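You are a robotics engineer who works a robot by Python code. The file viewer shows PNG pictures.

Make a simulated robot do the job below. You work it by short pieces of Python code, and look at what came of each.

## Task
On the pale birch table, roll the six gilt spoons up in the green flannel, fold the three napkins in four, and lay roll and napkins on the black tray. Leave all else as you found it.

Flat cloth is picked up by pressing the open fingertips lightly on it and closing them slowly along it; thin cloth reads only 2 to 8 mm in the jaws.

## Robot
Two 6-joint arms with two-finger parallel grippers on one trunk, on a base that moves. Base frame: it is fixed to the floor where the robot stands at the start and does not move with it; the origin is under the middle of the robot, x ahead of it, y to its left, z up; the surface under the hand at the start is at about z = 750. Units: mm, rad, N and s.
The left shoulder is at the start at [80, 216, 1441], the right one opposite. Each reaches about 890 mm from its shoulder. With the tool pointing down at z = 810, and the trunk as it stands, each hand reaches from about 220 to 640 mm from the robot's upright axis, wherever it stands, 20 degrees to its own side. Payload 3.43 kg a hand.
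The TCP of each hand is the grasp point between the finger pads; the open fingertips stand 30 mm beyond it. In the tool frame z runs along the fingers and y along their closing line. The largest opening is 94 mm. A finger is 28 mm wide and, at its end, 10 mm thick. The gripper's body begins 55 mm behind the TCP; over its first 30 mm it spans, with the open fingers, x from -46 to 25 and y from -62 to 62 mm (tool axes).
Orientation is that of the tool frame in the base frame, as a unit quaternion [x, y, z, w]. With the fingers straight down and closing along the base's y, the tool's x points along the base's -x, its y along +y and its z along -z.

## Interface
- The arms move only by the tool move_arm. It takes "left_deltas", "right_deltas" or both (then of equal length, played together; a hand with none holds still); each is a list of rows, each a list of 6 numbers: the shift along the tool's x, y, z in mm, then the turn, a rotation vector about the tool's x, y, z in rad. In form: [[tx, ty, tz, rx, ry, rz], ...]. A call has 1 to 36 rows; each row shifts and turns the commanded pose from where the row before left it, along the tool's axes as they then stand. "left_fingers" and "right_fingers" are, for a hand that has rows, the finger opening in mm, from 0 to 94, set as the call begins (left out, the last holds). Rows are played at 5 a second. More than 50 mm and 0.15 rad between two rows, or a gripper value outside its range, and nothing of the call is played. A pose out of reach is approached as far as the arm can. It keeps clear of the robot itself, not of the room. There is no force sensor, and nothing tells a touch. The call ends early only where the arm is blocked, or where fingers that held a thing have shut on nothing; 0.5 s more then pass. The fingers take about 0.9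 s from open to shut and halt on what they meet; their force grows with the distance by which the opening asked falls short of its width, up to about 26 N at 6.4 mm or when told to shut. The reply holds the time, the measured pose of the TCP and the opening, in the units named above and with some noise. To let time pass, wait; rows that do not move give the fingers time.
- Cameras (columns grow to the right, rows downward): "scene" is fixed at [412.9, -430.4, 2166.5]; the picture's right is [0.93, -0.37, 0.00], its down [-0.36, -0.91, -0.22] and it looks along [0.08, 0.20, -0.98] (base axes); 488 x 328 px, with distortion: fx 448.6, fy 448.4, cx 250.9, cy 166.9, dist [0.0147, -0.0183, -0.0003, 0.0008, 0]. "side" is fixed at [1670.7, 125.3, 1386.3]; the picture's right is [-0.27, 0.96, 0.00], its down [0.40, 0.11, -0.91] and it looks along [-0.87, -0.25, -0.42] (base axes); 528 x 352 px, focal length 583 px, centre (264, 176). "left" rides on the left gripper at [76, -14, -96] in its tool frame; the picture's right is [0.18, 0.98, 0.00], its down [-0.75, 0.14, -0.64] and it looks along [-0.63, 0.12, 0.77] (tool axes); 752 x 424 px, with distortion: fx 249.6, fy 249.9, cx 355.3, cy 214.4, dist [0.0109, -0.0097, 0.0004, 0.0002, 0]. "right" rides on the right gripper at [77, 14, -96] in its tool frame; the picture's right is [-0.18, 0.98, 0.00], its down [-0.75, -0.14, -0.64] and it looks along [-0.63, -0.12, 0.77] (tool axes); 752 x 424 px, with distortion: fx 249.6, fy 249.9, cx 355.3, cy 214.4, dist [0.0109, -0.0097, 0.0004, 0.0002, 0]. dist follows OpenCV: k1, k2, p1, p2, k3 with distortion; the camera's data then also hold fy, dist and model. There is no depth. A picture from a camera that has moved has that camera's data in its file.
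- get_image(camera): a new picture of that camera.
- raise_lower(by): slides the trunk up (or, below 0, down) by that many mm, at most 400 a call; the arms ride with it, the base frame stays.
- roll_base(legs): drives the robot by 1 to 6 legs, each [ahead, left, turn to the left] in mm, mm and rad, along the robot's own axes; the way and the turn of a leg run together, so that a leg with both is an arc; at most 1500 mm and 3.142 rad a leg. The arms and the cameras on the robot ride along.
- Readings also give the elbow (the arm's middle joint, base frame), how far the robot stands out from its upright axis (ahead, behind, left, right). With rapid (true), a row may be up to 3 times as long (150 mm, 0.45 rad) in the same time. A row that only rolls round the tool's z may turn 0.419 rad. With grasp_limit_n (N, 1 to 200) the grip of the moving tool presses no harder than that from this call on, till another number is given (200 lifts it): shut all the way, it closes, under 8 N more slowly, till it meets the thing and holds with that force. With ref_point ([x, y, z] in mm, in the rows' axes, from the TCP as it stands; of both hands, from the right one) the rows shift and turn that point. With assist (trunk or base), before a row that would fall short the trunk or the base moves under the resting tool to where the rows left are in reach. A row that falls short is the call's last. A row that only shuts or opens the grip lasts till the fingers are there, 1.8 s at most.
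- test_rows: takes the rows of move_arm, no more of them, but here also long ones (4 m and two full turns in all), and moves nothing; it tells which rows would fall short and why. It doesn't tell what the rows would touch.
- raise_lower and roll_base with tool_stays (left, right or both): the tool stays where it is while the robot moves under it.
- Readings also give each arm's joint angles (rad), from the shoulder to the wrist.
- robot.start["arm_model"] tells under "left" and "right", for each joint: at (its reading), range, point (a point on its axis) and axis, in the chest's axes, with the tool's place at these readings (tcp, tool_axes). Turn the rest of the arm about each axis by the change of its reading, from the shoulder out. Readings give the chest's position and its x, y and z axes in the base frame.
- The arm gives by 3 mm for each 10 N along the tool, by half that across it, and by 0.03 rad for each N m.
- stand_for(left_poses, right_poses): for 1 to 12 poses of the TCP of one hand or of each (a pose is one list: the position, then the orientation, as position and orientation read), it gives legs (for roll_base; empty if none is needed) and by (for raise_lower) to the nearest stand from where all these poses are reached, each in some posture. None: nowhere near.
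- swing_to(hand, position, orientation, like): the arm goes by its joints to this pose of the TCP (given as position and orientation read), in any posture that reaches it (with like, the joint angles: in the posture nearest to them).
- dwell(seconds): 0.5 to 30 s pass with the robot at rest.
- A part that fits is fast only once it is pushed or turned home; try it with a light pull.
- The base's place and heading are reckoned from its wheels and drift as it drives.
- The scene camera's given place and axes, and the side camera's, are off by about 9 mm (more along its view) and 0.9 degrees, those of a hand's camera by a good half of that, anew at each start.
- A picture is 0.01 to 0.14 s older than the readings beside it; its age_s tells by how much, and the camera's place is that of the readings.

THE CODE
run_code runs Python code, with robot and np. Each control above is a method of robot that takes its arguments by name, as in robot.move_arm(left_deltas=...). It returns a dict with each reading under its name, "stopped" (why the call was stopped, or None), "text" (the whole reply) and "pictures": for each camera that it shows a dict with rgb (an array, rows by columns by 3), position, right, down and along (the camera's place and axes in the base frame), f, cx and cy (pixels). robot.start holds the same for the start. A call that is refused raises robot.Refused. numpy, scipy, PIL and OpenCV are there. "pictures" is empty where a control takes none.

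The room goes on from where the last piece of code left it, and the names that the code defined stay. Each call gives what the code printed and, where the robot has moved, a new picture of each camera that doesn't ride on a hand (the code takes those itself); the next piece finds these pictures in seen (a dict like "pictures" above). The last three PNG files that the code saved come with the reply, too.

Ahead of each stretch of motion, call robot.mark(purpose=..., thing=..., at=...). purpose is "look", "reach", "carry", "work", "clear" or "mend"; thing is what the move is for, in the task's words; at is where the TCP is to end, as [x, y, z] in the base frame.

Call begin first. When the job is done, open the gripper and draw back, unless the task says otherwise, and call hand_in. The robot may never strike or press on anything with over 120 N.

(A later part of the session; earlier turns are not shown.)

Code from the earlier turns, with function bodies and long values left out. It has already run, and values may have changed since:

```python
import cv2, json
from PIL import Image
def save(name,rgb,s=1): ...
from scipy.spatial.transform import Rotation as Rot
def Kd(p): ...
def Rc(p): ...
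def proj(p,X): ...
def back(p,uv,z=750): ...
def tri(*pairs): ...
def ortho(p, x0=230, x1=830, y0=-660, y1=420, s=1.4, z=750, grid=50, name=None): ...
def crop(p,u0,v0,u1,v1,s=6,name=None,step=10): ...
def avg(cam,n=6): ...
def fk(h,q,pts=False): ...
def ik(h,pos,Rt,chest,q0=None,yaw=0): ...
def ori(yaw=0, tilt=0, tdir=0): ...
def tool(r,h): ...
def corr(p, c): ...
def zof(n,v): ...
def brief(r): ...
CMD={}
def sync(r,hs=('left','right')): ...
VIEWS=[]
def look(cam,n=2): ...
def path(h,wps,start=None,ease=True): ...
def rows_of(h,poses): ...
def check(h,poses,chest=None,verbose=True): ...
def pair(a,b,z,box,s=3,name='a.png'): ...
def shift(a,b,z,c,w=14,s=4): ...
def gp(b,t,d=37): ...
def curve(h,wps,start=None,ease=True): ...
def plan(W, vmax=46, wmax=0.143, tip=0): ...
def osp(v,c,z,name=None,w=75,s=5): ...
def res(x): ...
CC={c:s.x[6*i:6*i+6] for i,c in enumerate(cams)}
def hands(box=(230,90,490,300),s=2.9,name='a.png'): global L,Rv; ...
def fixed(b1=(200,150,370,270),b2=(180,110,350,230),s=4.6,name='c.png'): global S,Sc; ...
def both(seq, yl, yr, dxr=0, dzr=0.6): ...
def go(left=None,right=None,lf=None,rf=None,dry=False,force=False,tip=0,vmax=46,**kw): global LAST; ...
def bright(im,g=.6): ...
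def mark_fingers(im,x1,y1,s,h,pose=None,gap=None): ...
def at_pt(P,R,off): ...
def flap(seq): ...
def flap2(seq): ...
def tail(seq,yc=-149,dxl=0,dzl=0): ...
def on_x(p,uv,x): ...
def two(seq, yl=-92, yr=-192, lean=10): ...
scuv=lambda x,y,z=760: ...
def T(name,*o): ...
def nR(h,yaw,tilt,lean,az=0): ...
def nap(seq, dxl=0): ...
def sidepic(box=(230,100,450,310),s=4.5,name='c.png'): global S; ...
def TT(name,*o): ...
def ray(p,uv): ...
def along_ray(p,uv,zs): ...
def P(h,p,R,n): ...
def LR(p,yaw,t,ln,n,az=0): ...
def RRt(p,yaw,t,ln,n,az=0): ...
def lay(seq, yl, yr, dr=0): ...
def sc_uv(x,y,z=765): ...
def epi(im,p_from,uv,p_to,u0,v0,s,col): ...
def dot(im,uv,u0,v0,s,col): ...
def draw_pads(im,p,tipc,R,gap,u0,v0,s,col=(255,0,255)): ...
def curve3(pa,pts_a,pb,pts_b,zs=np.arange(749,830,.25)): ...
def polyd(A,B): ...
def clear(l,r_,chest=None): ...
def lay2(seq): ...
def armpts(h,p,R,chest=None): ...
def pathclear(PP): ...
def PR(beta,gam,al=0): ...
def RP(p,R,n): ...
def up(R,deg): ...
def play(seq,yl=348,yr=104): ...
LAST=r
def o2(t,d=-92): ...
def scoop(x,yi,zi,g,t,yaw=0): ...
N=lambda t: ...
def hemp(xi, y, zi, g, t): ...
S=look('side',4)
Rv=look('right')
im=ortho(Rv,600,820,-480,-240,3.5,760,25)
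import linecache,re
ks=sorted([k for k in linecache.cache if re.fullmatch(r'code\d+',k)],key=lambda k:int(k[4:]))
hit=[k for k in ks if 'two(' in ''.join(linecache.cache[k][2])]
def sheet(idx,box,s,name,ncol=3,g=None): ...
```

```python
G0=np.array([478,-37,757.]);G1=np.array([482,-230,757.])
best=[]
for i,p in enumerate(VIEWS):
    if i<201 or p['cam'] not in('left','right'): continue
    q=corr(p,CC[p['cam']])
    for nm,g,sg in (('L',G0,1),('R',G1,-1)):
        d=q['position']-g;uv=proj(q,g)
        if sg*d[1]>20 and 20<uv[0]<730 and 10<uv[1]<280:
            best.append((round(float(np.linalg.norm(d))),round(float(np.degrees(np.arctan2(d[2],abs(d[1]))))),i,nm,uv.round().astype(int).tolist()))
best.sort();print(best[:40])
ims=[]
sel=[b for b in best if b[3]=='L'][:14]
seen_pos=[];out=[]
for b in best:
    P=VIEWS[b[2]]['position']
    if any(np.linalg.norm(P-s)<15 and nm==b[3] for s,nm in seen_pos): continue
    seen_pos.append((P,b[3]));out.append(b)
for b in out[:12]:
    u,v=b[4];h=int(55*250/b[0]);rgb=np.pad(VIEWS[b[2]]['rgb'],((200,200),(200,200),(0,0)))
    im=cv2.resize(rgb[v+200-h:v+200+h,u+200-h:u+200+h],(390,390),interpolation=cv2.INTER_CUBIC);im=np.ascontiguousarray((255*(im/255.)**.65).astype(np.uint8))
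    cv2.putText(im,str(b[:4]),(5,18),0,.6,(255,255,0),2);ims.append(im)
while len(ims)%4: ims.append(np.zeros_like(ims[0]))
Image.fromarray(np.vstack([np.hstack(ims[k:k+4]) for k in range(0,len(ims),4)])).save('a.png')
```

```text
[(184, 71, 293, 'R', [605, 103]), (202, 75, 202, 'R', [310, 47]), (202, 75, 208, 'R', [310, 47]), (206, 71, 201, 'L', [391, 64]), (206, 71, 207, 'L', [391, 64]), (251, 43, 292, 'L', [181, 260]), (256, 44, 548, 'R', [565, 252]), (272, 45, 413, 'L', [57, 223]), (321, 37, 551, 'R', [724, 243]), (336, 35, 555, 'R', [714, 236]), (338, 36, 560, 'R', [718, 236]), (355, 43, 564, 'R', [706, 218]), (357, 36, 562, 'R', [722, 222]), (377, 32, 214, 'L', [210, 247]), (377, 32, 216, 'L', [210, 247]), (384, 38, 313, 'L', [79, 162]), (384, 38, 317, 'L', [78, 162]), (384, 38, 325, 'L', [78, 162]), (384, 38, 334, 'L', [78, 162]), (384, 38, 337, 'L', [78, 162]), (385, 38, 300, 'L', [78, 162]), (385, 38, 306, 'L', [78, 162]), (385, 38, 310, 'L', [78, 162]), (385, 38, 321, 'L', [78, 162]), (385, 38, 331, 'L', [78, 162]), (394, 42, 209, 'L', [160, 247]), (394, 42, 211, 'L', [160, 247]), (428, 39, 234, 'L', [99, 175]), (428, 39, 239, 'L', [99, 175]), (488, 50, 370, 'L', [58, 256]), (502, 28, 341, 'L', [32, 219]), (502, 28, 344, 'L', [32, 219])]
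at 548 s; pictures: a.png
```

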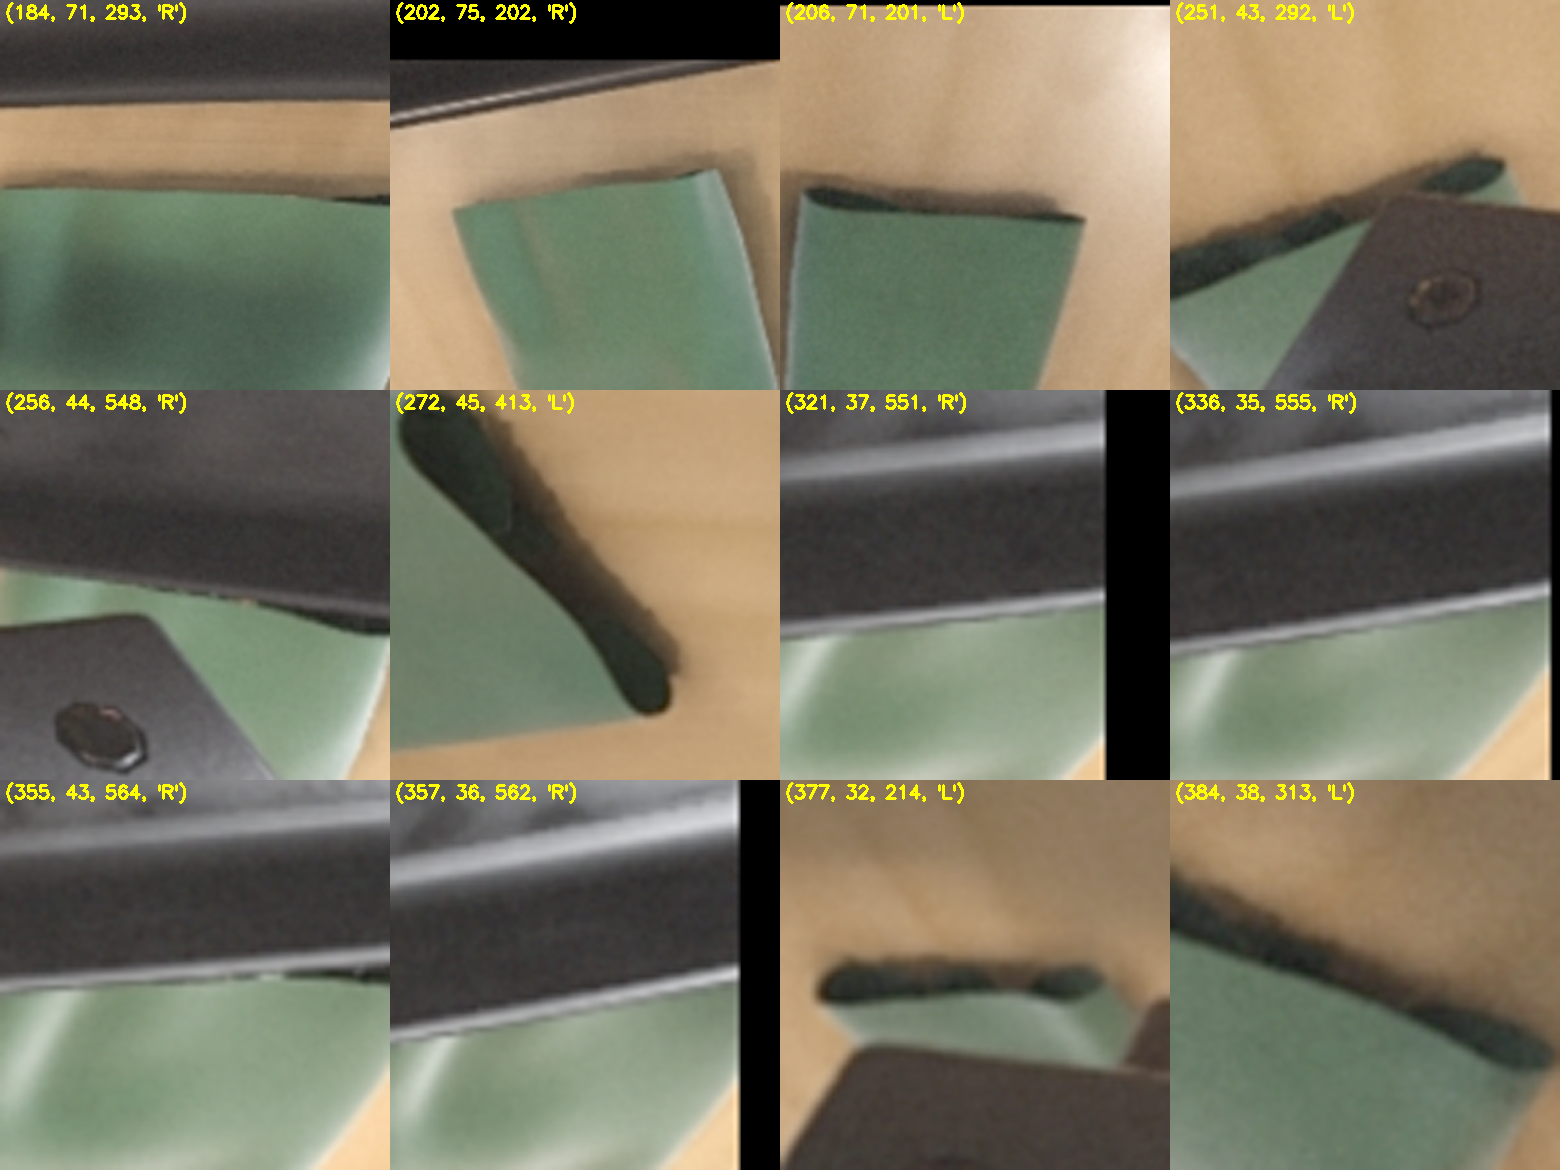

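```python
def rollpose(h,x,y,z,t,lean=10):
    T=Rot.from_euler('y',-t,degrees=True).as_matrix()
    R=T@(ori(-90,lean,-90) if h=='left' else ori(90,lean,90))
    return np.array([x,y,z])-30*R[:,2],R
key={}
for h,yp,yq in (('left',-92,-340),('right',-178,-426)):
    key[h]=[('pin',rollpose(h,456,yp,753,3.5)),('scoop',rollpose(h,464,yp,756,-20)),('up',rollpose(h,480,yp,850,5)),('over',rollpose(h,495,yq,850,5)),('down',rollpose(h,425,yq,777,21)),('off',rollpose(h,420,yq,835,10))]
def tp(c,R): return (np.array(c,float)-30*R[:,2],R)
teal=[('pin',tp(*scoop(622,-114,752.4,38,3.5,4))),('sc',tp(*scoop(622,-114,752.2,22,-20,4))),('up',tp([622,-150,900],ori(0,8,-90))),('out',tp([567,-572,897],ori(0,18,-90))),('lay',tp([567,-380,769],ori(0,42,-90)))]
def evalstand(bx,by,hd,cz,poses,h):
    q=np.array({'left':[-0.7,0.1,0,2.0,0,-1.7,1.9],'right':[0.7,0.1,0,2.0,0,-1.7,-1.9]}[h]) if poses is not teal else np.array([-0.3,0.3,0,1.5,0,-1.8,0.4])
    s=''
    for nm,(p,R) in poses:
        q,e,m,el=ik(h,p,R,np.array([bx,by,cz]),q,hd)
        s+=' %s e%.0f m%.2f q2 %.2f el%d |'%(nm,e,m,q[1],el[0]-bx)
    return s
for st in [(100,-245,0,1341),(100,-245,0,1380),(70,-250,0,1341),(70,-250,0,1380),(110,-240,0.05,1320)]:
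    print(st)
    for h in key: print(' ',h[0],evalstand(*st,key[h],h))
    print('  T',evalstand(*st,teal,'right'))
print([ (j['range']) for j in robot.start['arm_model']['right']['joints']] if 'joints' in robot.start['arm_model']['right'] else robot.start['arm_model']['right'].keys())
print(LAST['right_joint angles'],LAST['chest position'])
```

```text
(100, -245, 0, 1341)
  l  pin e0 m0.39 q2 -0.26 el23 | scoop e0 m0.01 q2 0.02 el124 | up e0 m0.10 q2 -0.16 el58 | over e0 m0.21 q2 0.16 el148 | down e0 m0.61 q2 -0.11 el77 | off e0 m0.30 q2 -0.03 el96 |
  r  pin e0 m0.47 q2 -0.00 el106 | scoop e0 m0.21 q2 0.23 el177 | up e0 m0.19 q2 0.08 el129 | over e0 m0.08 q2 -0.12 el72 | down e0 m0.39 q2 -0.55 el-76 | off e0 m0.25 q2 -0.41 el-32 |
  T  pin e0 m0.36 q2 0.83 el301 | sc e0 m0.68 q2 0.52 el260 | up e0 m0.05 q2 0.64 el273 | out e12 m0.00 q2 0.17 el176 | lay e0 m0.14 q2 0.29 el199 |
(100, -245, 0, 1380)
  l  pin e0 m0.51 q2 -0.25 el25 | scoop e0 m0.13 q2 0.03 el127 | up e0 m0.22 q2 -0.19 el47 | over e0 m0.33 q2 0.13 el142 | down e0 m0.73 q2 -0.11 el77 | off e0 m0.42 q2 -0.05 el91 |
  r  pin e0 m0.59 q2 0.00 el108 | scoop e0 m0.33 q2 0.24 el182 | up e0 m0.31 q2 0.05 el122 | over e0 m0.21 q2 -0.15 el61 | down e0 m0.52 q2 -0.53 el-72 | off e0 m0.36 q2 -0.43 el-38 |
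  T  pin e22 m0.00 q2 0.96 el290 | sc e676 m0.00 q2 0.99 el377 | up e1119 m0.00 q2 2.16 el341 | out e1045 m0.00 q2 2.16 el330 | lay e1020 m0.00 q2 2.16 el332 |
(70, -250, 0, 1341)
  l  pin e0 m0.37 q2 -0.18 el52 | scoop e0 m0.02 q2 0.10 el153 | up e0 m0.09 q2 -0.08 el87 | over e0 m0.23 q2 0.21 el166 | down e0 m0.63 q2 -0.08 el84 | off e0 m0.30 q2 0.01 el107 |
  r  pin e0 m0.47 q2 0.07 el127 | scoop e0 m0.23 q2 0.31 el203 | up e0 m0.21 q2 0.15 el150 | over e0 m0.08 q2 -0.04 el102 | down e0 m0.44 q2 -0.46 el-47 | off e0 m0.25 q2 -0.32 el0 |
  T  pin e23 m0.00 q2 1.02 el307 | sc e716 m0.00 q2 1.21 el370 | up e883 m0.00 q2 2.16 el252 | out e774 m0.00 q2 2.16 el314 | lay e1003 m0.00 q2 2.16 el294 |
(70, -250, 0, 1380)
  l  pin e0 m0.49 q2 -0.17 el54 | scoop e0 m0.14 q2 0.11 el157 | up e0 m0.22 q2 -0.11 el77 | over e0 m0.34 q2 0.19 el160 | down e0 m0.75 q2 -0.08 el84 | off e0 m0.42 q2 -0.01 el102 |
  r  pin e0 m0.60 q2 0.08 el129 | scoop e0 m0.36 q2 0.33 el210 | up e0 m0.32 q2 0.12 el143 | over e0 m0.21 q2 -0.07 el91 | down e0 m0.57 q2 -0.45 el-44 | off e0 m0.38 q2 -0.34 el-7 |
  T  pin e43 m0.00 q2 0.98 el299 | sc e766 m0.06 q2 0.96 el386 | up e515 m0.00 q2 0.96 el331 | out e0 m0.09 q2 0.21 el190 | lay e0 m0.32 q2 0.44 el242 |
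(110, -240, 0.05, 1320)
  l  pin e0 m0.33 q2 -0.25 el15 | scoop e14 m0.00 q2 0.03 el115 | up e0 m0.03 q2 -0.13 el57 | over e0 m0.16 q2 0.19 el145 | down e0 m0.54 q2 -0.09 el71 | off e0 m0.23 q2 0.01 el93 |
  r  pin e0 m0.40 q2 -0.06 el102 | scoop e0 m0.13 q2 0.16 el168 | up e0 m0.12 q2 0.04 el129 | over e0 m0.01 q2 -0.16 el70 | down e0 m0.30 q2 -0.61 el-85 | off e0 m0.15 q2 -0.46 el-37 |
  T  pin e0 m0.49 q2 0.64 el275 | sc e0 m0.57 q2 0.43 el246 | up e17 m0.00 q2 0.59 el272 | out e32 m0.00 q2 0.15 el179 | lay e0 m0.06 q2 0.22 el186 |
dict_keys(['at', 'range', 'point', 'axis', 'slides', 'tcp', 'tool_axes'])
[0.625, 0.407, 0.0, 1.501, 0.024, -1.841, -1.937] [149.0, 33.0, 1286.3]
at 548 s; pictures: none, as the robot has not moved
```

```python
Y=lambda t,yaw=0:ori(yaw,t,-90+yaw)
c,R=scoop(627,-118,792,41,3.5,yaw=4)
Wr=[([700,-250,818],nR('right',55,7,0),5),([645,-125,812],nR('right',15,3,1),5),(c,R,3)]
xt=571
Wc=[([627,-125,800],Y(3,4),3),([625,-150,870],nR('right',0,8,12),4),([615,-260,908],nR('right',0,10,20),4),([585,-440,908],nR('right',0,4,24),5),([xt,-572,897],Y(24),4),([xt,-572,866],Y(22),3),([xt,-530,859],Y(23),3),([xt,-500,848],Y(27),3),([xt,-475,828],Y(36),3),([xt,-456,802],Y(42),3),([xt,-430,784],Y(44),2),([xt,-390,769],Y(44),3),([xt,-365,772],Y(40),2),([xt,-355,810],Y(25),2)]
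PP=go(right=Wr+Wc,tip=30,dry=True)
check('right',PP['right'][13:]);
q=np.array(LAST['right_joint angles'])
for i,(p,R_) in enumerate(PP['right']):
    q,e,m,el=ik('right',p,R_,np.array(LAST['chest position']),q,LAST['robot x, y, heading'][2])
    if i%2==0: print(i,(p+30*R_[:,2]).round(),'e%.1f m%.2f'%(e,m),el.round())
```

```text
right rows 60 max step 38 turn 0.143 ik err 127.5 margin 0.00 dq 0.21 elbow z 922 [ 0.58 -0.09  2.1  -0.43 -1.83 -0.48]
60 rows: right hand would fall short: row 8, 9, 10, 11, 12, 13, 14, 15, 16, 17, 18, 19 (row 8: joint 5 at its end (1 is at the shoulder); short by 12.0 mm and 0.0 rad; another posture of the arm reaches the last pose; with assist the robot looks for a place from which the rows are in reach)
right rows 47 max step 270 turn 1.501 ik err 127.5 margin 0.00 dq 2.04 elbow z 922 [ 0.58 -0.09  2.1  -0.43 -1.83 -0.48]
0 [ 748. -331.  805.] e0.1 m0.16 [ 441. -219.  966.]
2 [ 727. -297.  813.] e0.0 m0.11 [ 415. -201.  951.]
4 [ 703. -255.  818.] e0.0 m0.08 [ 385. -183.  939.]
6 [ 681. -207.  817.] e0.0 m0.04 [ 364. -168.  932.]
8 [ 659. -154.  815.] e0.0 m0.00 [ 347. -156.  929.]
10 [ 640. -118.  809.] e4.2 m0.00 [ 335. -150.  927.]
12 [626. -99. 792.] e1.4 m0.00 [ 328. -146.  926.]
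14 [ 626. -109.  794.] e3.4 m0.00 [ 327. -148.  925.]
16 [ 627. -129.  805.] e11.1 m0.00 [ 328. -151.  925.]
18 [ 626. -139.  843.] e25.5 m0.00 [ 325. -157.  925.]
20 [ 624. -157.  877.] e43.0 m0.00 [ 330. -165.  926.]
22 [ 620. -211.  900.] e75.8 m0.00 [ 350. -186.  930.]
24 [ 613. -276.  908.] e99.4 m0.00 [ 367. -218.  938.]
26 [ 601. -348.  908.] e118.8 m0.00 [ 382. -258.  952.]
28 [ 587. -422.  908.] e127.5 m0.00 [ 395. -305.  974.]
30 [ 580. -487.  907.] e100.7 m0.00 [ 401. -320.  984.]
32 [ 575. -529.  904.] e47.1 m0.00 [ 397. -303.  974.]
34 [ 572. -564.  900.] e0.0 m0.07 [ 387. -278.  961.]
36 [ 571. -572.  885.] e0.2 m0.16 [ 381. -269.  955.]
38 [ 571. -571.  865.] e0.1 m0.20 [ 376. -265.  953.]
40 [ 571. -542.  861.] e0.0 m0.19 [ 367. -245.  944.]
42 [ 571. -517.  855.] e0.0 m0.20 [ 355. -225.  937.]
44 [ 571. -498.  847.] e0.0 m0.25 [ 341. -206.  931.]
46 [ 571. -481.  834.] e0.0 m0.35 [ 319. -183.  925.]
48 [ 571. -468.  818.] e0.0 m0.45 [ 301. -168.  923.]
50 [ 571. -454.  800.] e0.0 m0.51 [ 286. -160.  922.]
52 [ 571. -427.  783.] e0.0 m0.52 [ 272. -154.  922.]
54 [ 571. -400.  771.] e0.0 m0.50 [ 263. -152.  923.]
56 [ 571. -373.  770.] e0.0 m0.43 [ 258. -152.  923.]
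58 [ 571. -358.  793.] e0.0 m0.28 [ 271. -154.  922.]
at 548 s; pictures: scene, side
```

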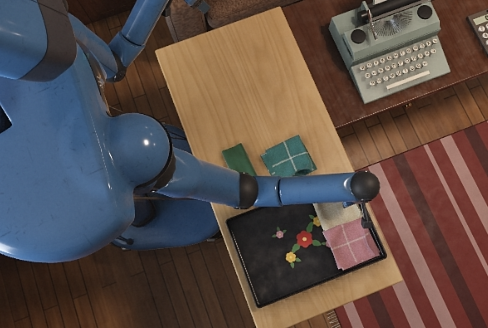

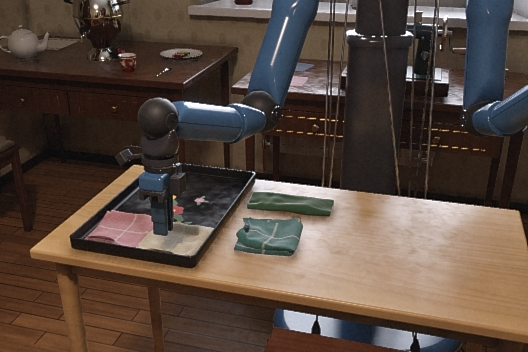

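```python
robot.mark(purpose='reach',thing='teal napkin',at=[626,-96,822])
r=robot.raise_lower(by=95);LAST=r;sync(r);brief(r);print(r['chest position'])
Wr=[([700,-240,865],nR('right',55,6,0),5),([640,-115,822],nR('right',14,2,-1),5),(c,R,3)]
Wc=[([627,-125,800],Y(3,4),3),([625,-150,870],nR('right',0,7,-10),4),([615,-260,906],nR('right',0,7,-16),4),([585,-440,906],nR('right',0,2,-19),5),([xt,-572,897],Y(18),4),([xt,-572,866],Y(18),3),([xt,-530,859],Y(20),3),([xt,-500,848],Y(26),3),([xt,-475,828],Y(38),3),([xt,-456,802],Y(45),3),([xt,-430,784],Y(46),2),([xt,-390,769],Y(46),3),([xt,-365,772],Y(44),2),([xt,-355,810],Y(30),2)]
PP=go(right=Wr+Wc,tip=30,dry=True)
```

```text
t=549.6 stop=None | l [536.3, 416.4, 987.8] gap 59.5 err [0.0, 0.0, 0.0] 0.000 | r [749.1, -336.5, 927.5] gap 13.2 err [0.0, 0.0, 0.0] 0.000
[149.3, 32.9, 1380.9]
right rows 58 max step 42 turn 0.142 ik err 0.2 margin 0.11 dq 0.21 elbow z 1017 [ 0.52 -0.15  1.82 -0.5  -1.53 -0.29]
58 rows: every row is in reach
at 550 s; pictures: scene, side
```

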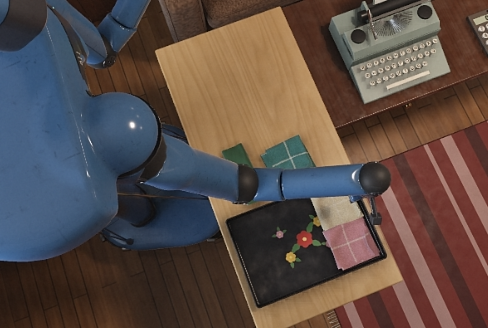

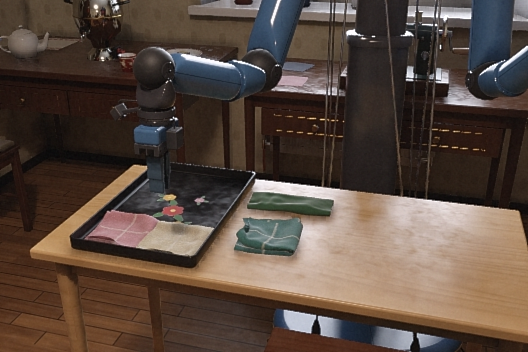

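```python
r=go(right=Wr,tip=30,rf=41)
Rv=look('right',3);S=look('side',3)
im=ortho(Rv,530,730,-240,-30,4,760,25);mark_fingers(im,730,-30,4,'right');Image.fromarray(im).save('a.png')
Image.fromarray(cv2.resize(Rv['rgb'],None,fx=1.8,fy=1.8,interpolation=cv2.INTER_CUBIC)).save('b.png')
Image.fromarray(crop(S,220,180,350,275,8,step=20)).save('c.png')
```

```text
right rows 14 max step 29 turn 0.138 ik err 0.1 margin 0.17 dq 0.21 elbow z 1018 [ 0.04 -0.01  1.72 -0.06 -1.72  0.13]
t=552.9 stop=None | l [536.1, 416.3, 988.3] gap 59.5 err [-0.2, -0.1, 0.5] 0.000 | r [625.3, -96.2, 822.1] gap 41.2 err [-0.1, -0.4, 1.4] 0.006
at 553 s; pictures: scene, side, a.png, b.png, c.png
```

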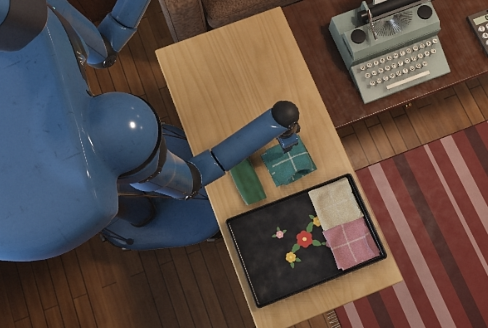

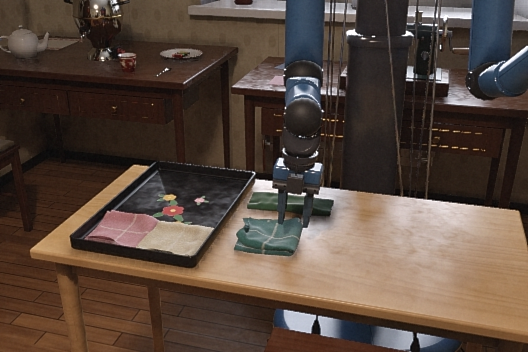

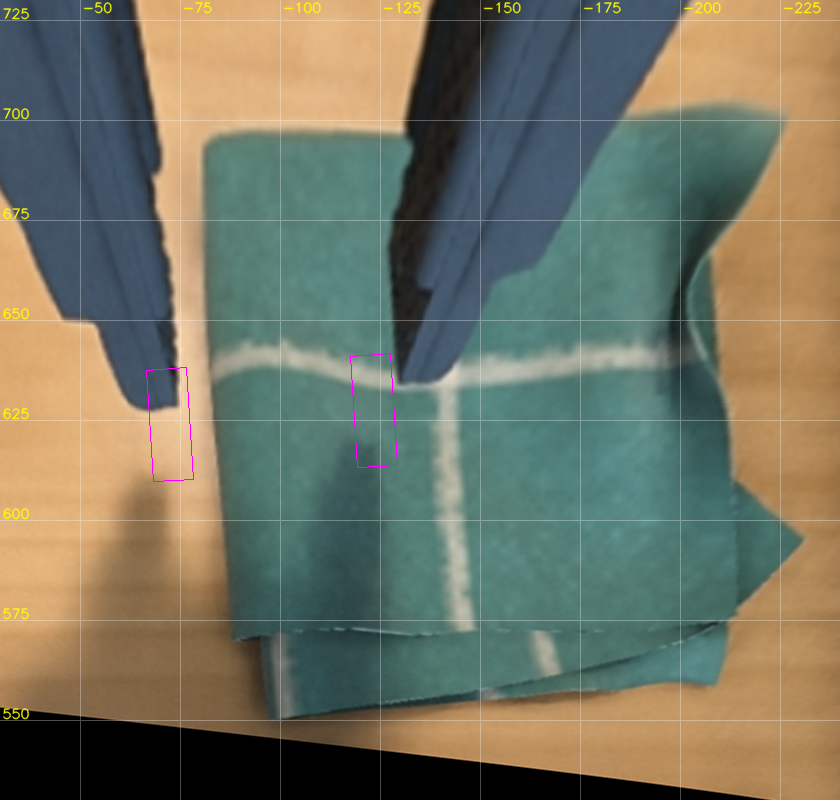

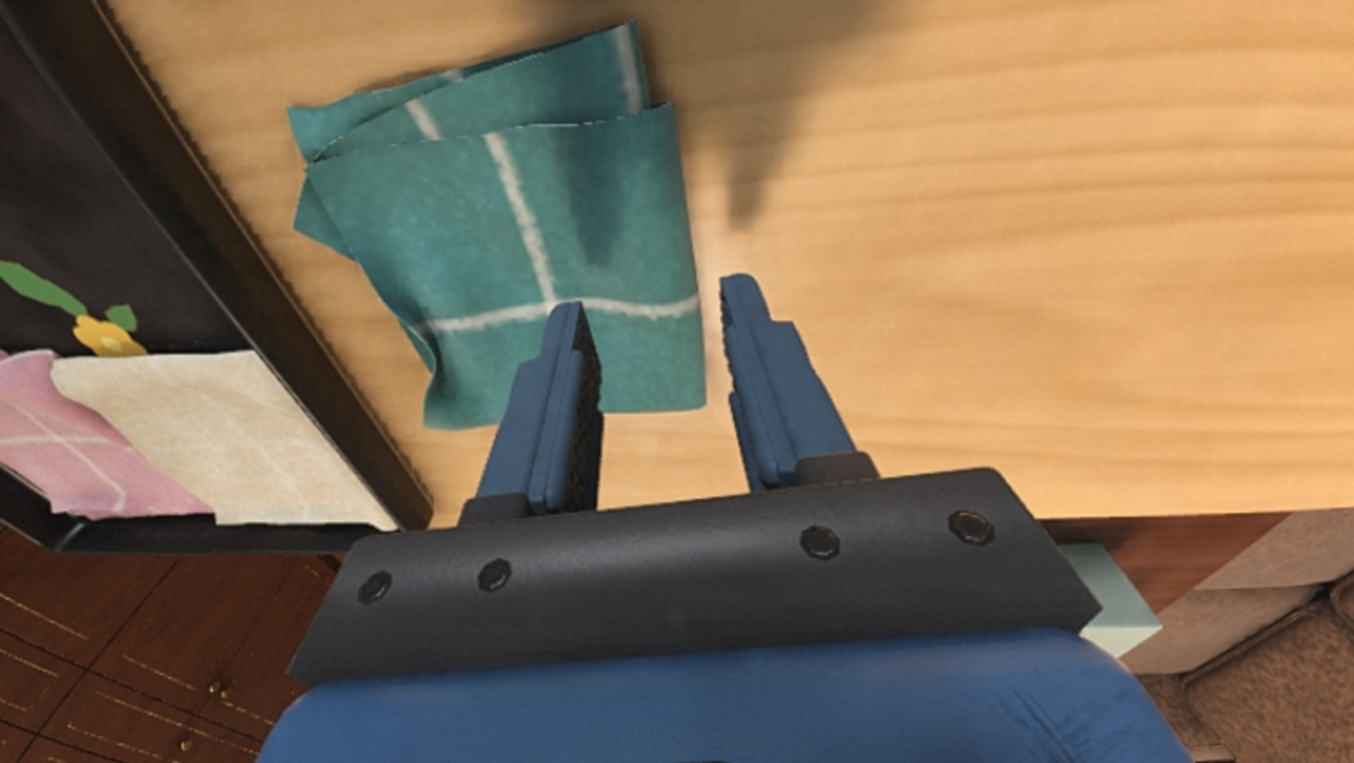

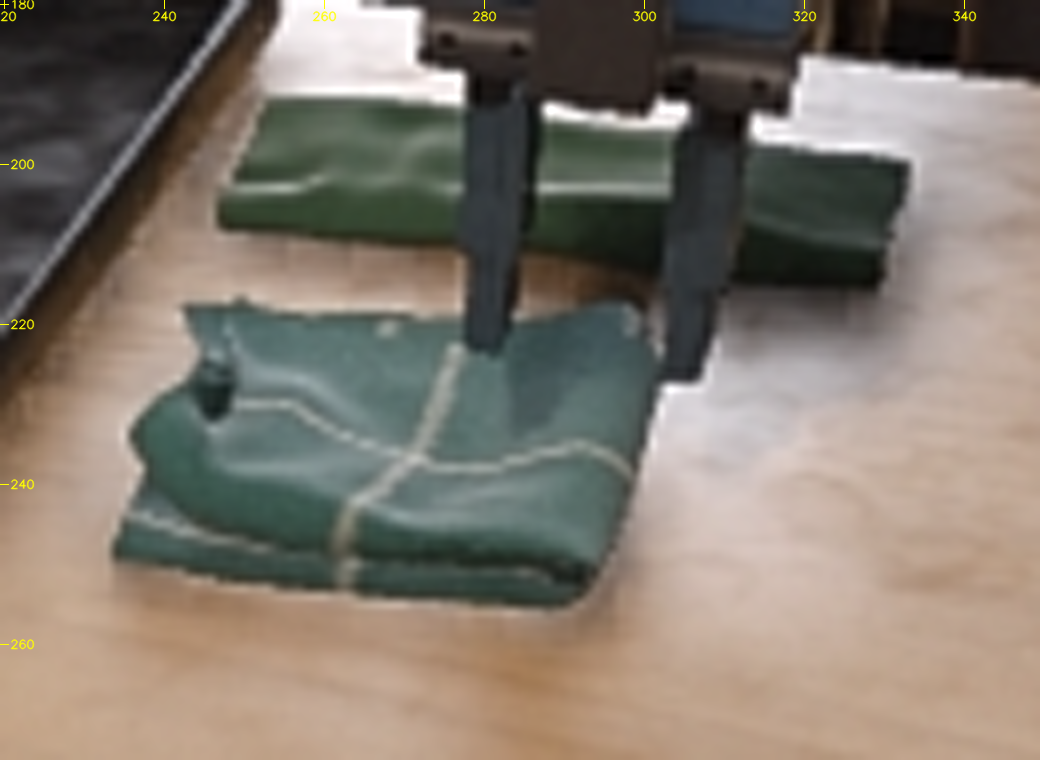

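```python
x0,yi,yw=627,-118,4
CMD['right']=(CMD['right'][0]+[0,0,1.5],CMD['right'][1])
r=go(right=[(*scoop(x0,yi,764,41,3.3,yw),2),(*scoop(x0,yi,752.8,41,3.3,yw),3)],tip=30)
Rv=look('right');a=crop(Rv,250,60,470,260,3.4,step=20)
r=go(right=[(*scoop(x0,yi,752.4,31,0,yw),4)],tip=30,rf=31,grasp_limit_n=7.5)
Rv=look('right');b=crop(Rv,250,60,470,260,3.4,step=20)
Image.fromarray(np.hstack([a,b])).save('a.png')
sidepic((220,180,350,275),8)
```

```text
t=554.1 stop=None | l [536.1, 416.4, 988.4] gap 59.5 err [-0.2, 0.0, 0.6] 0.000 | r [625.6, -96.1, 781.9] gap 41.2 err [0.1, -0.2, 0.3] 0.006
t=555.4 stop=None | l [536.0, 416.4, 988.4] gap 59.5 err [-0.3, 0.0, 0.6] 0.002 | r [625.8, -102.8, 782.8] gap 29.5 err [-0.1, -0.3, 0.4] 0.004
at 555 s; pictures: scene, side, a.png, c.png
```

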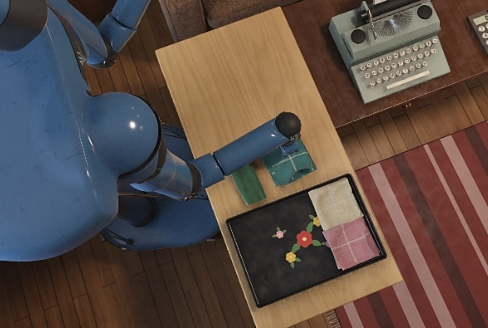

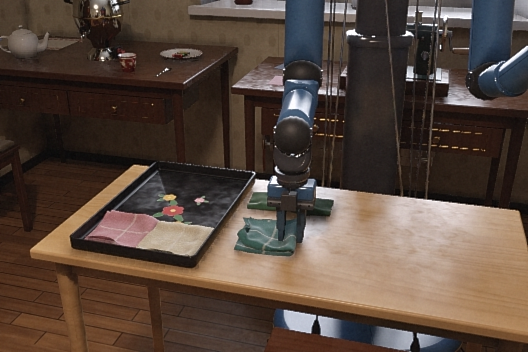

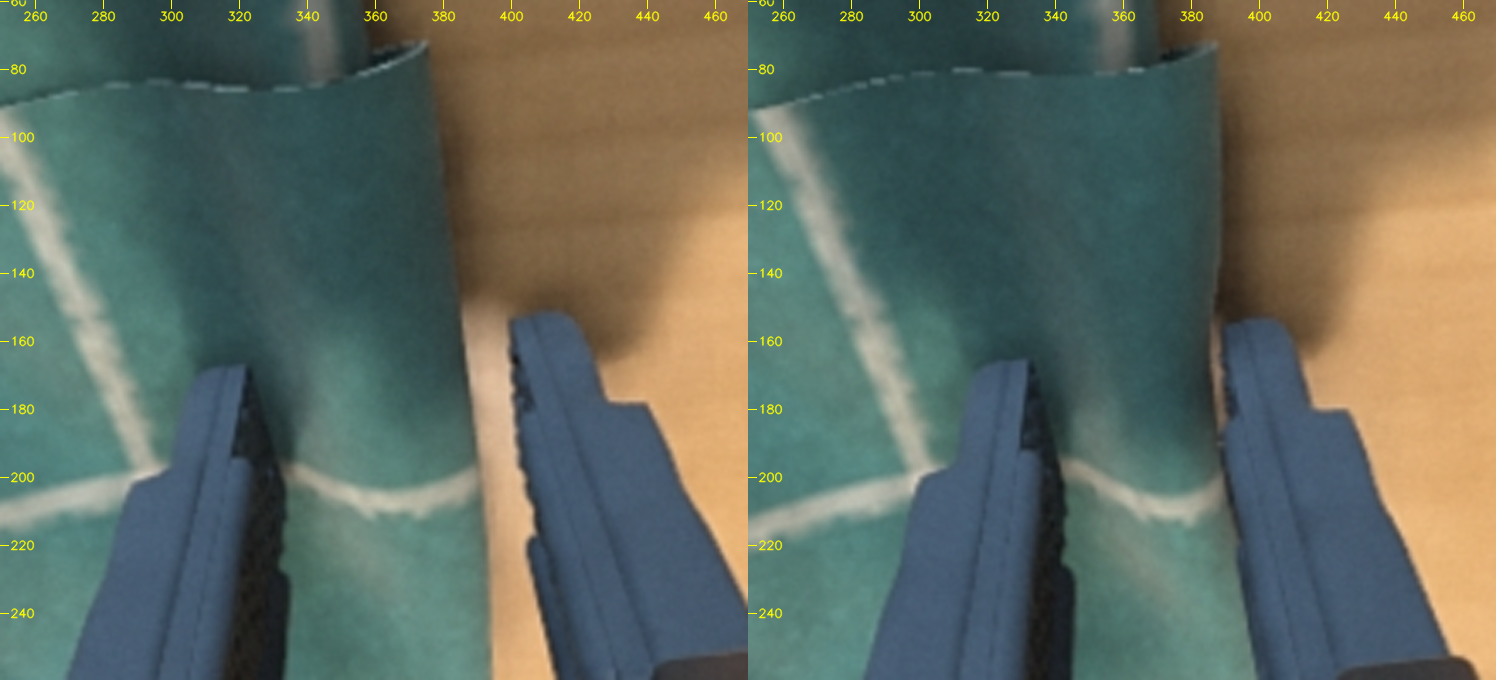

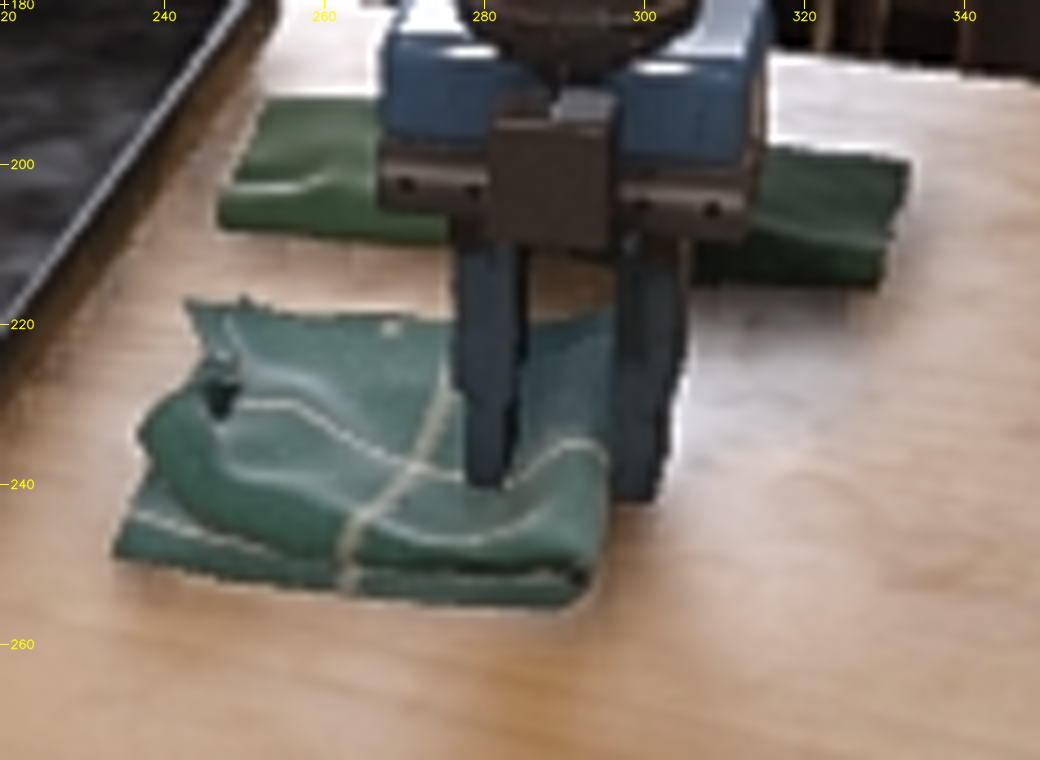

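```python
r=go(right=[(*scoop(x0,yi,752.2,21,-17,yw),4)],tip=30,rf=22)
r=go(right=[(*scoop(x0,yi+1,752.4,4,-8,yw),5)],tip=30,rf=0,grasp_limit_n=8)
Rv=look('right');a=crop(Rv,250,40,470,260,3.4,step=20)
robot.mark(purpose='carry',thing='teal napkin',at=[571,-368,790])
r=go(right=[([627,-119,770],Y(-2,4),2),([627,-132,822],Y(4,3),4)],tip=30)
Rv=look('right');b=crop(Rv,220,10,440,230,3.4,step=20)
Image.fromarray(np.hstack([a,b])).save('a.png')
sidepic((220,170,350,275),8)
```

```text
t=556.5 stop=None | l [536.1, 416.3, 988.4] gap 59.5 err [-0.2, -0.1, 0.6] 0.000 | r [627.0, -116.1, 787.9] gap 20.5 err [0.1, 0.6, 1.0] 0.005
t=558.0 stop=None | l [535.7, 416.5, 988.4] gap 59.5 err [-0.6, 0.1, 0.6] 0.002 | r [627.0, -119.0, 785.3] gap 5.8 err [-0.2, 0.2, 1.5] 0.004
right rows 6 max step 18 turn 0.061 ik err 0.1 margin 0.20 dq 0.06 elbow z 1018 [ 0.13 -0.01  1.82 -0.07 -1.81  0.05]
t=559.7 stop=None | l [535.9, 416.6, 988.2] gap 59.5 err [-0.4, 0.2, 0.4] 0.000 | r [627.0, -130.2, 852.1] gap 2.8 err [0.1, -0.3, 0.2] 0.008
at 560 s; pictures: scene, side, a.png, c.png
```

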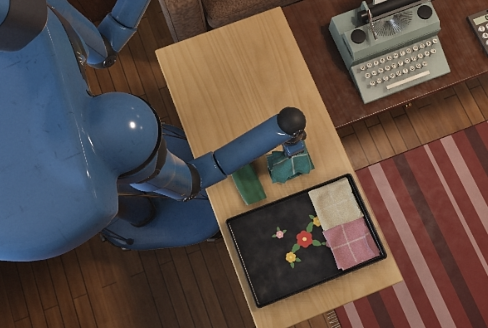

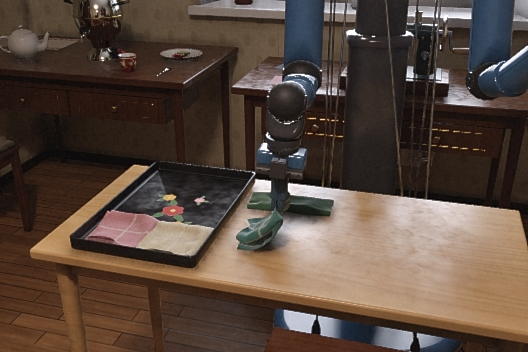

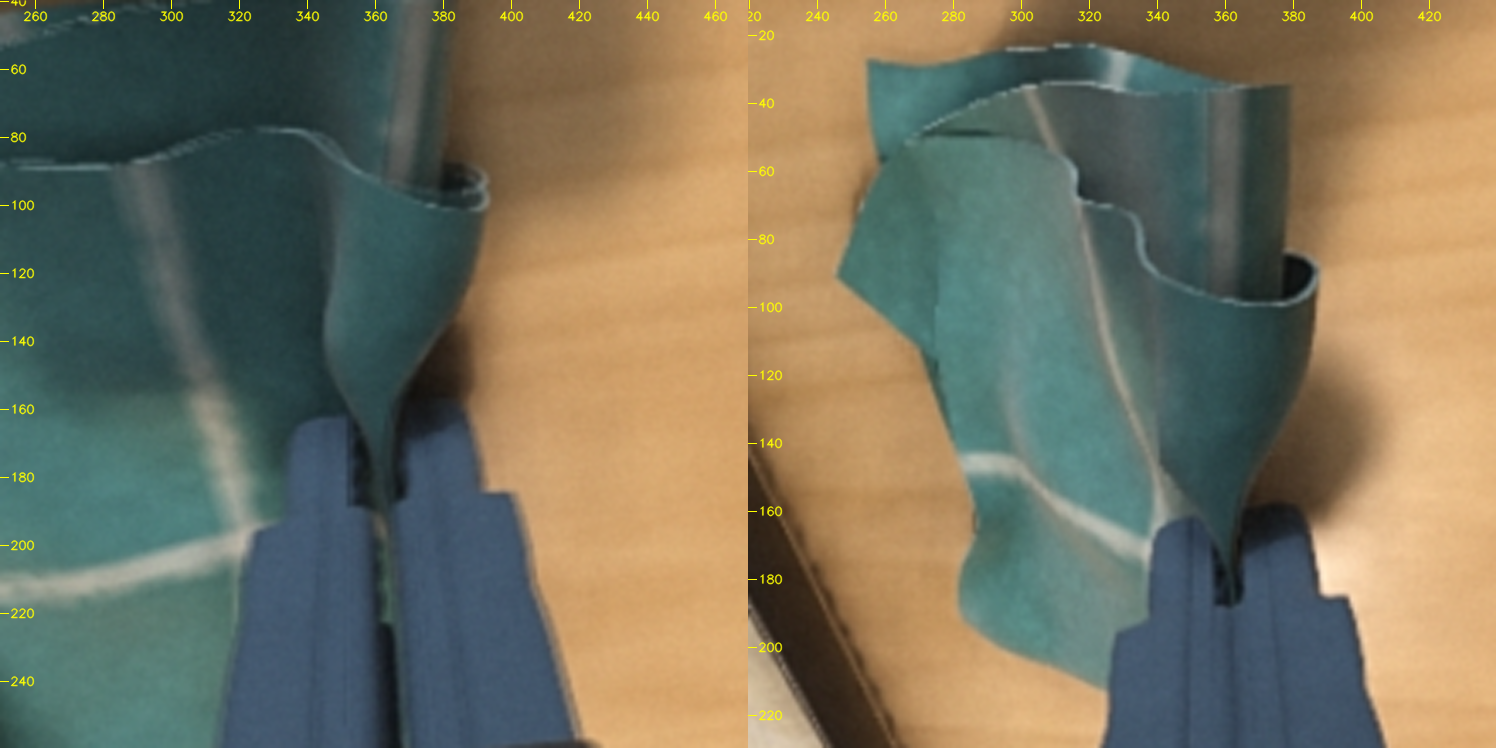

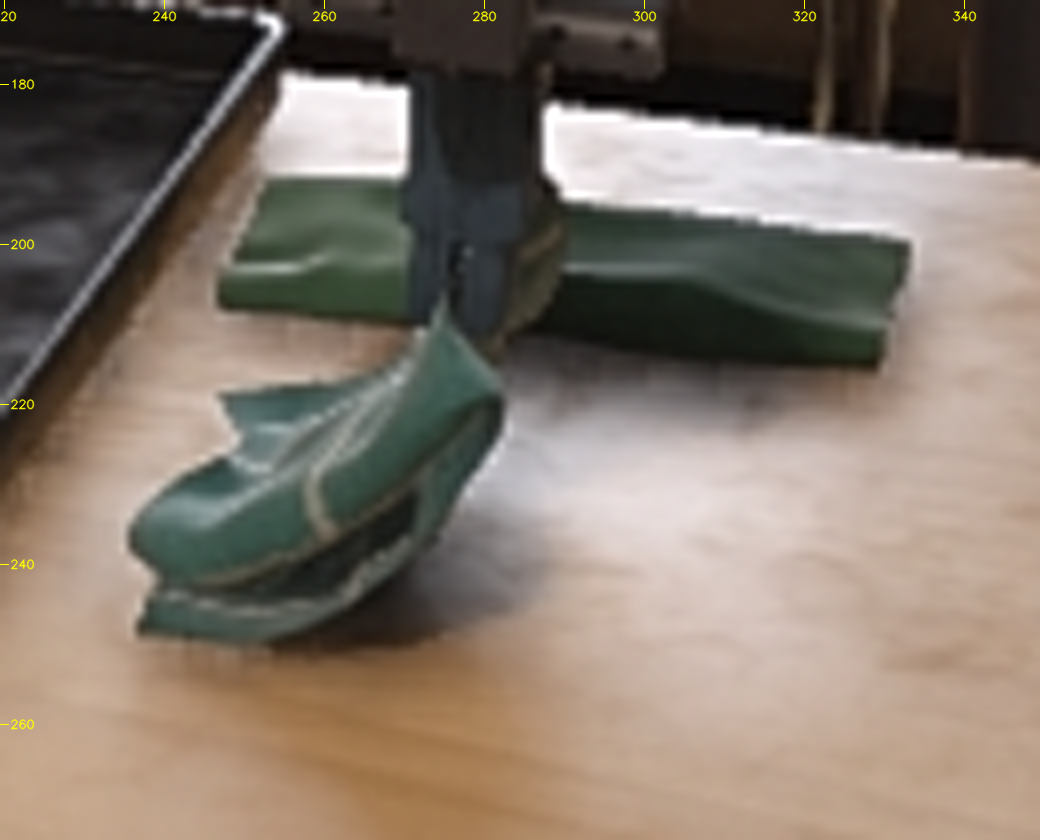

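```python
W=[([625,-150,875],nR('right',2,6,-9),3),([615,-250,908],nR('right',0,6,-14),4),([588,-440,908],nR('right',0,2,-17),5),([xt,-572,897],Y(17),5)]
r=go(right=W,tip=30)
S=look('side',4);Sc=look('scene',4);Rv=look('right')
Image.fromarray(crop(S,40,100,220,270,5,step=20)).save('a.png')
Image.fromarray(cv2.resize(Rv['rgb'],None,fx=1.8,fy=1.8,interpolation=cv2.INTER_CUBIC)).save('b.png')
```

```text
right rows 17 max step 42 turn 0.059 ik err 0.1 margin 0.07 dq 0.11 elbow z 1017 [ 1.12  0.3   1.63 -0.19 -1.69 -0.92]
t=563.5 stop=None | l [536.0, 416.4, 988.2] gap 59.5 err [-0.3, 0.0, 0.4] 0.000 | r [570.5, -563.5, 924.3] gap 2.8 err [-0.5, -0.3, -1.4] 0.003
at 564 s; pictures: scene, side, a.png, b.png
```

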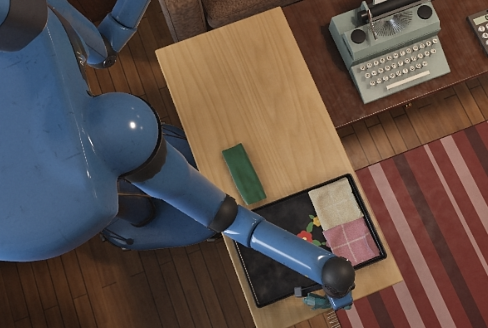

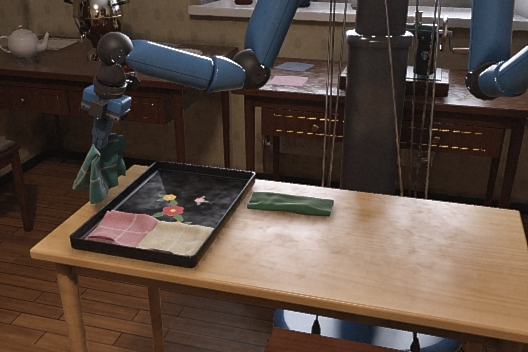

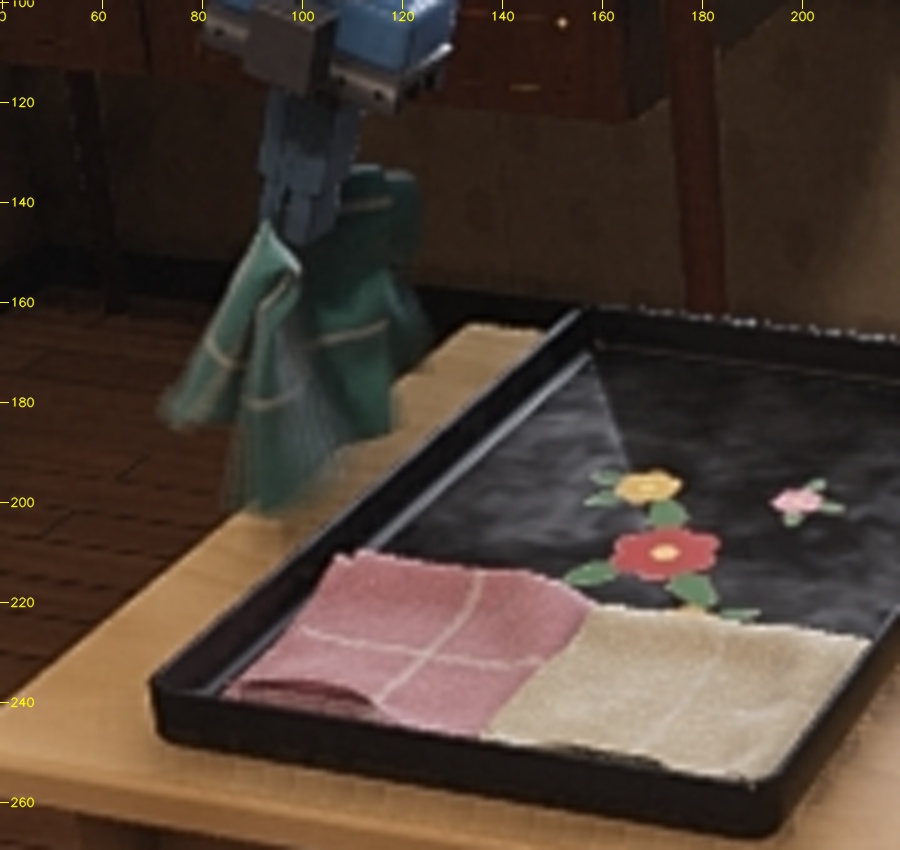

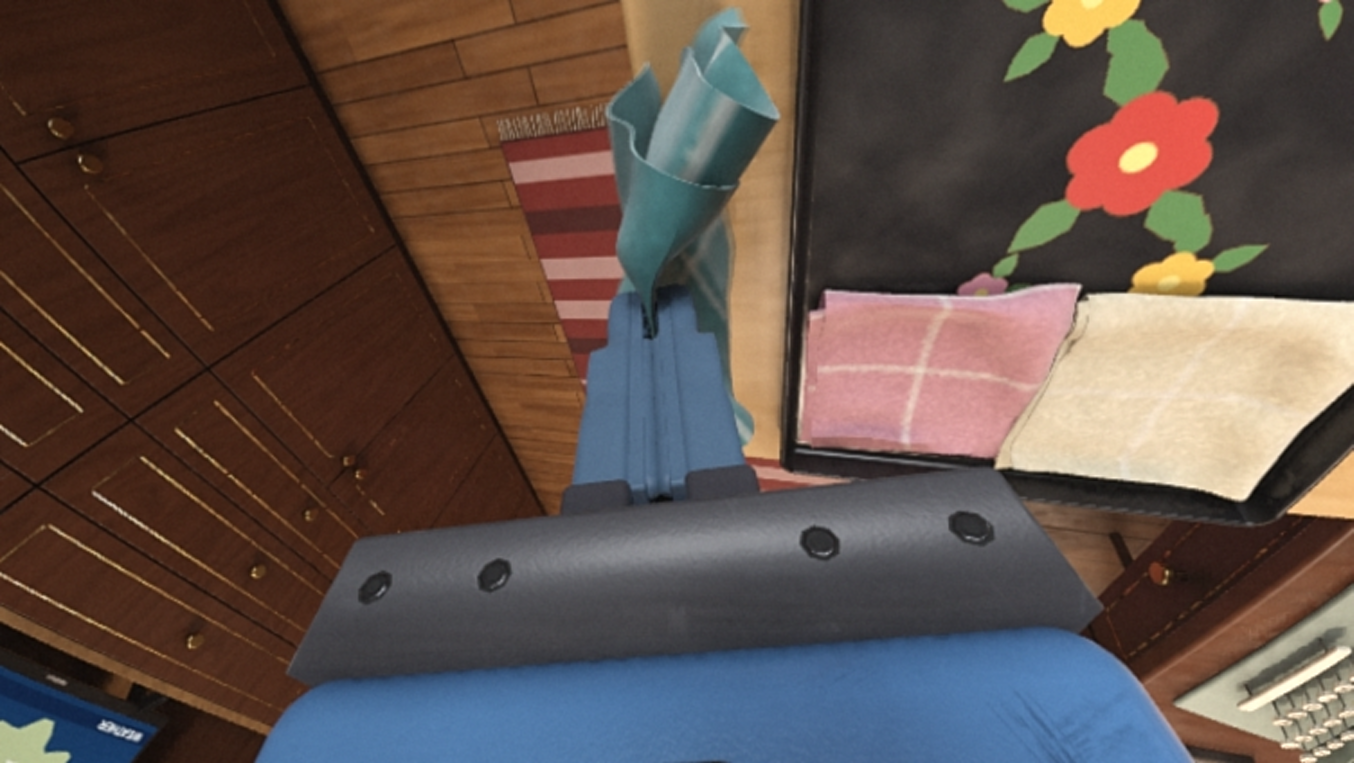

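```python
print(on_x(S,(92,202),635),on_x(S,(116,187),530))
W=[([xt,-572,870],Y(17),3),([xt,-530,862],Y(20),4),([xt,-500,849],Y(26),3),([xt,-475,829],Y(38),3),([xt,-456,803],Y(45),3)]
r=go(right=W,tip=30)
S=look('side',4);Sc=look('scene',4);Rv=look('right')
Image.fromarray(crop(S,60,140,220,270,6,step=20)).save('a.png')
Image.fromarray(cv2.resize(Rv['rgb'],None,fx=1.8,fy=1.8,interpolation=cv2.INTER_CUBIC)).save('b.png')
ortho(Sc,440,820,-620,-230,2.4,775,25,'c.png')
```

```text
[ 635.         -568.29483969  780.32151469] [ 530.         -565.59741116  770.12417655]
right rows 16 max step 15 turn 0.079 ik err 0.1 margin 0.33 dq 0.09 elbow z 1017 [ 0.68 -0.09  1.63 -0.75 -1.25 -0.29]
t=568.3 stop=None | l [536.0, 416.5, 988.1] gap 59.5 err [-0.3, 0.1, 0.3] 0.000 | r [571.1, -434.9, 823.7] gap 2.8 err [0.1, -0.1, -0.5] 0.008
at 568 s; pictures: scene, side, a.png, b.png, c.png
```

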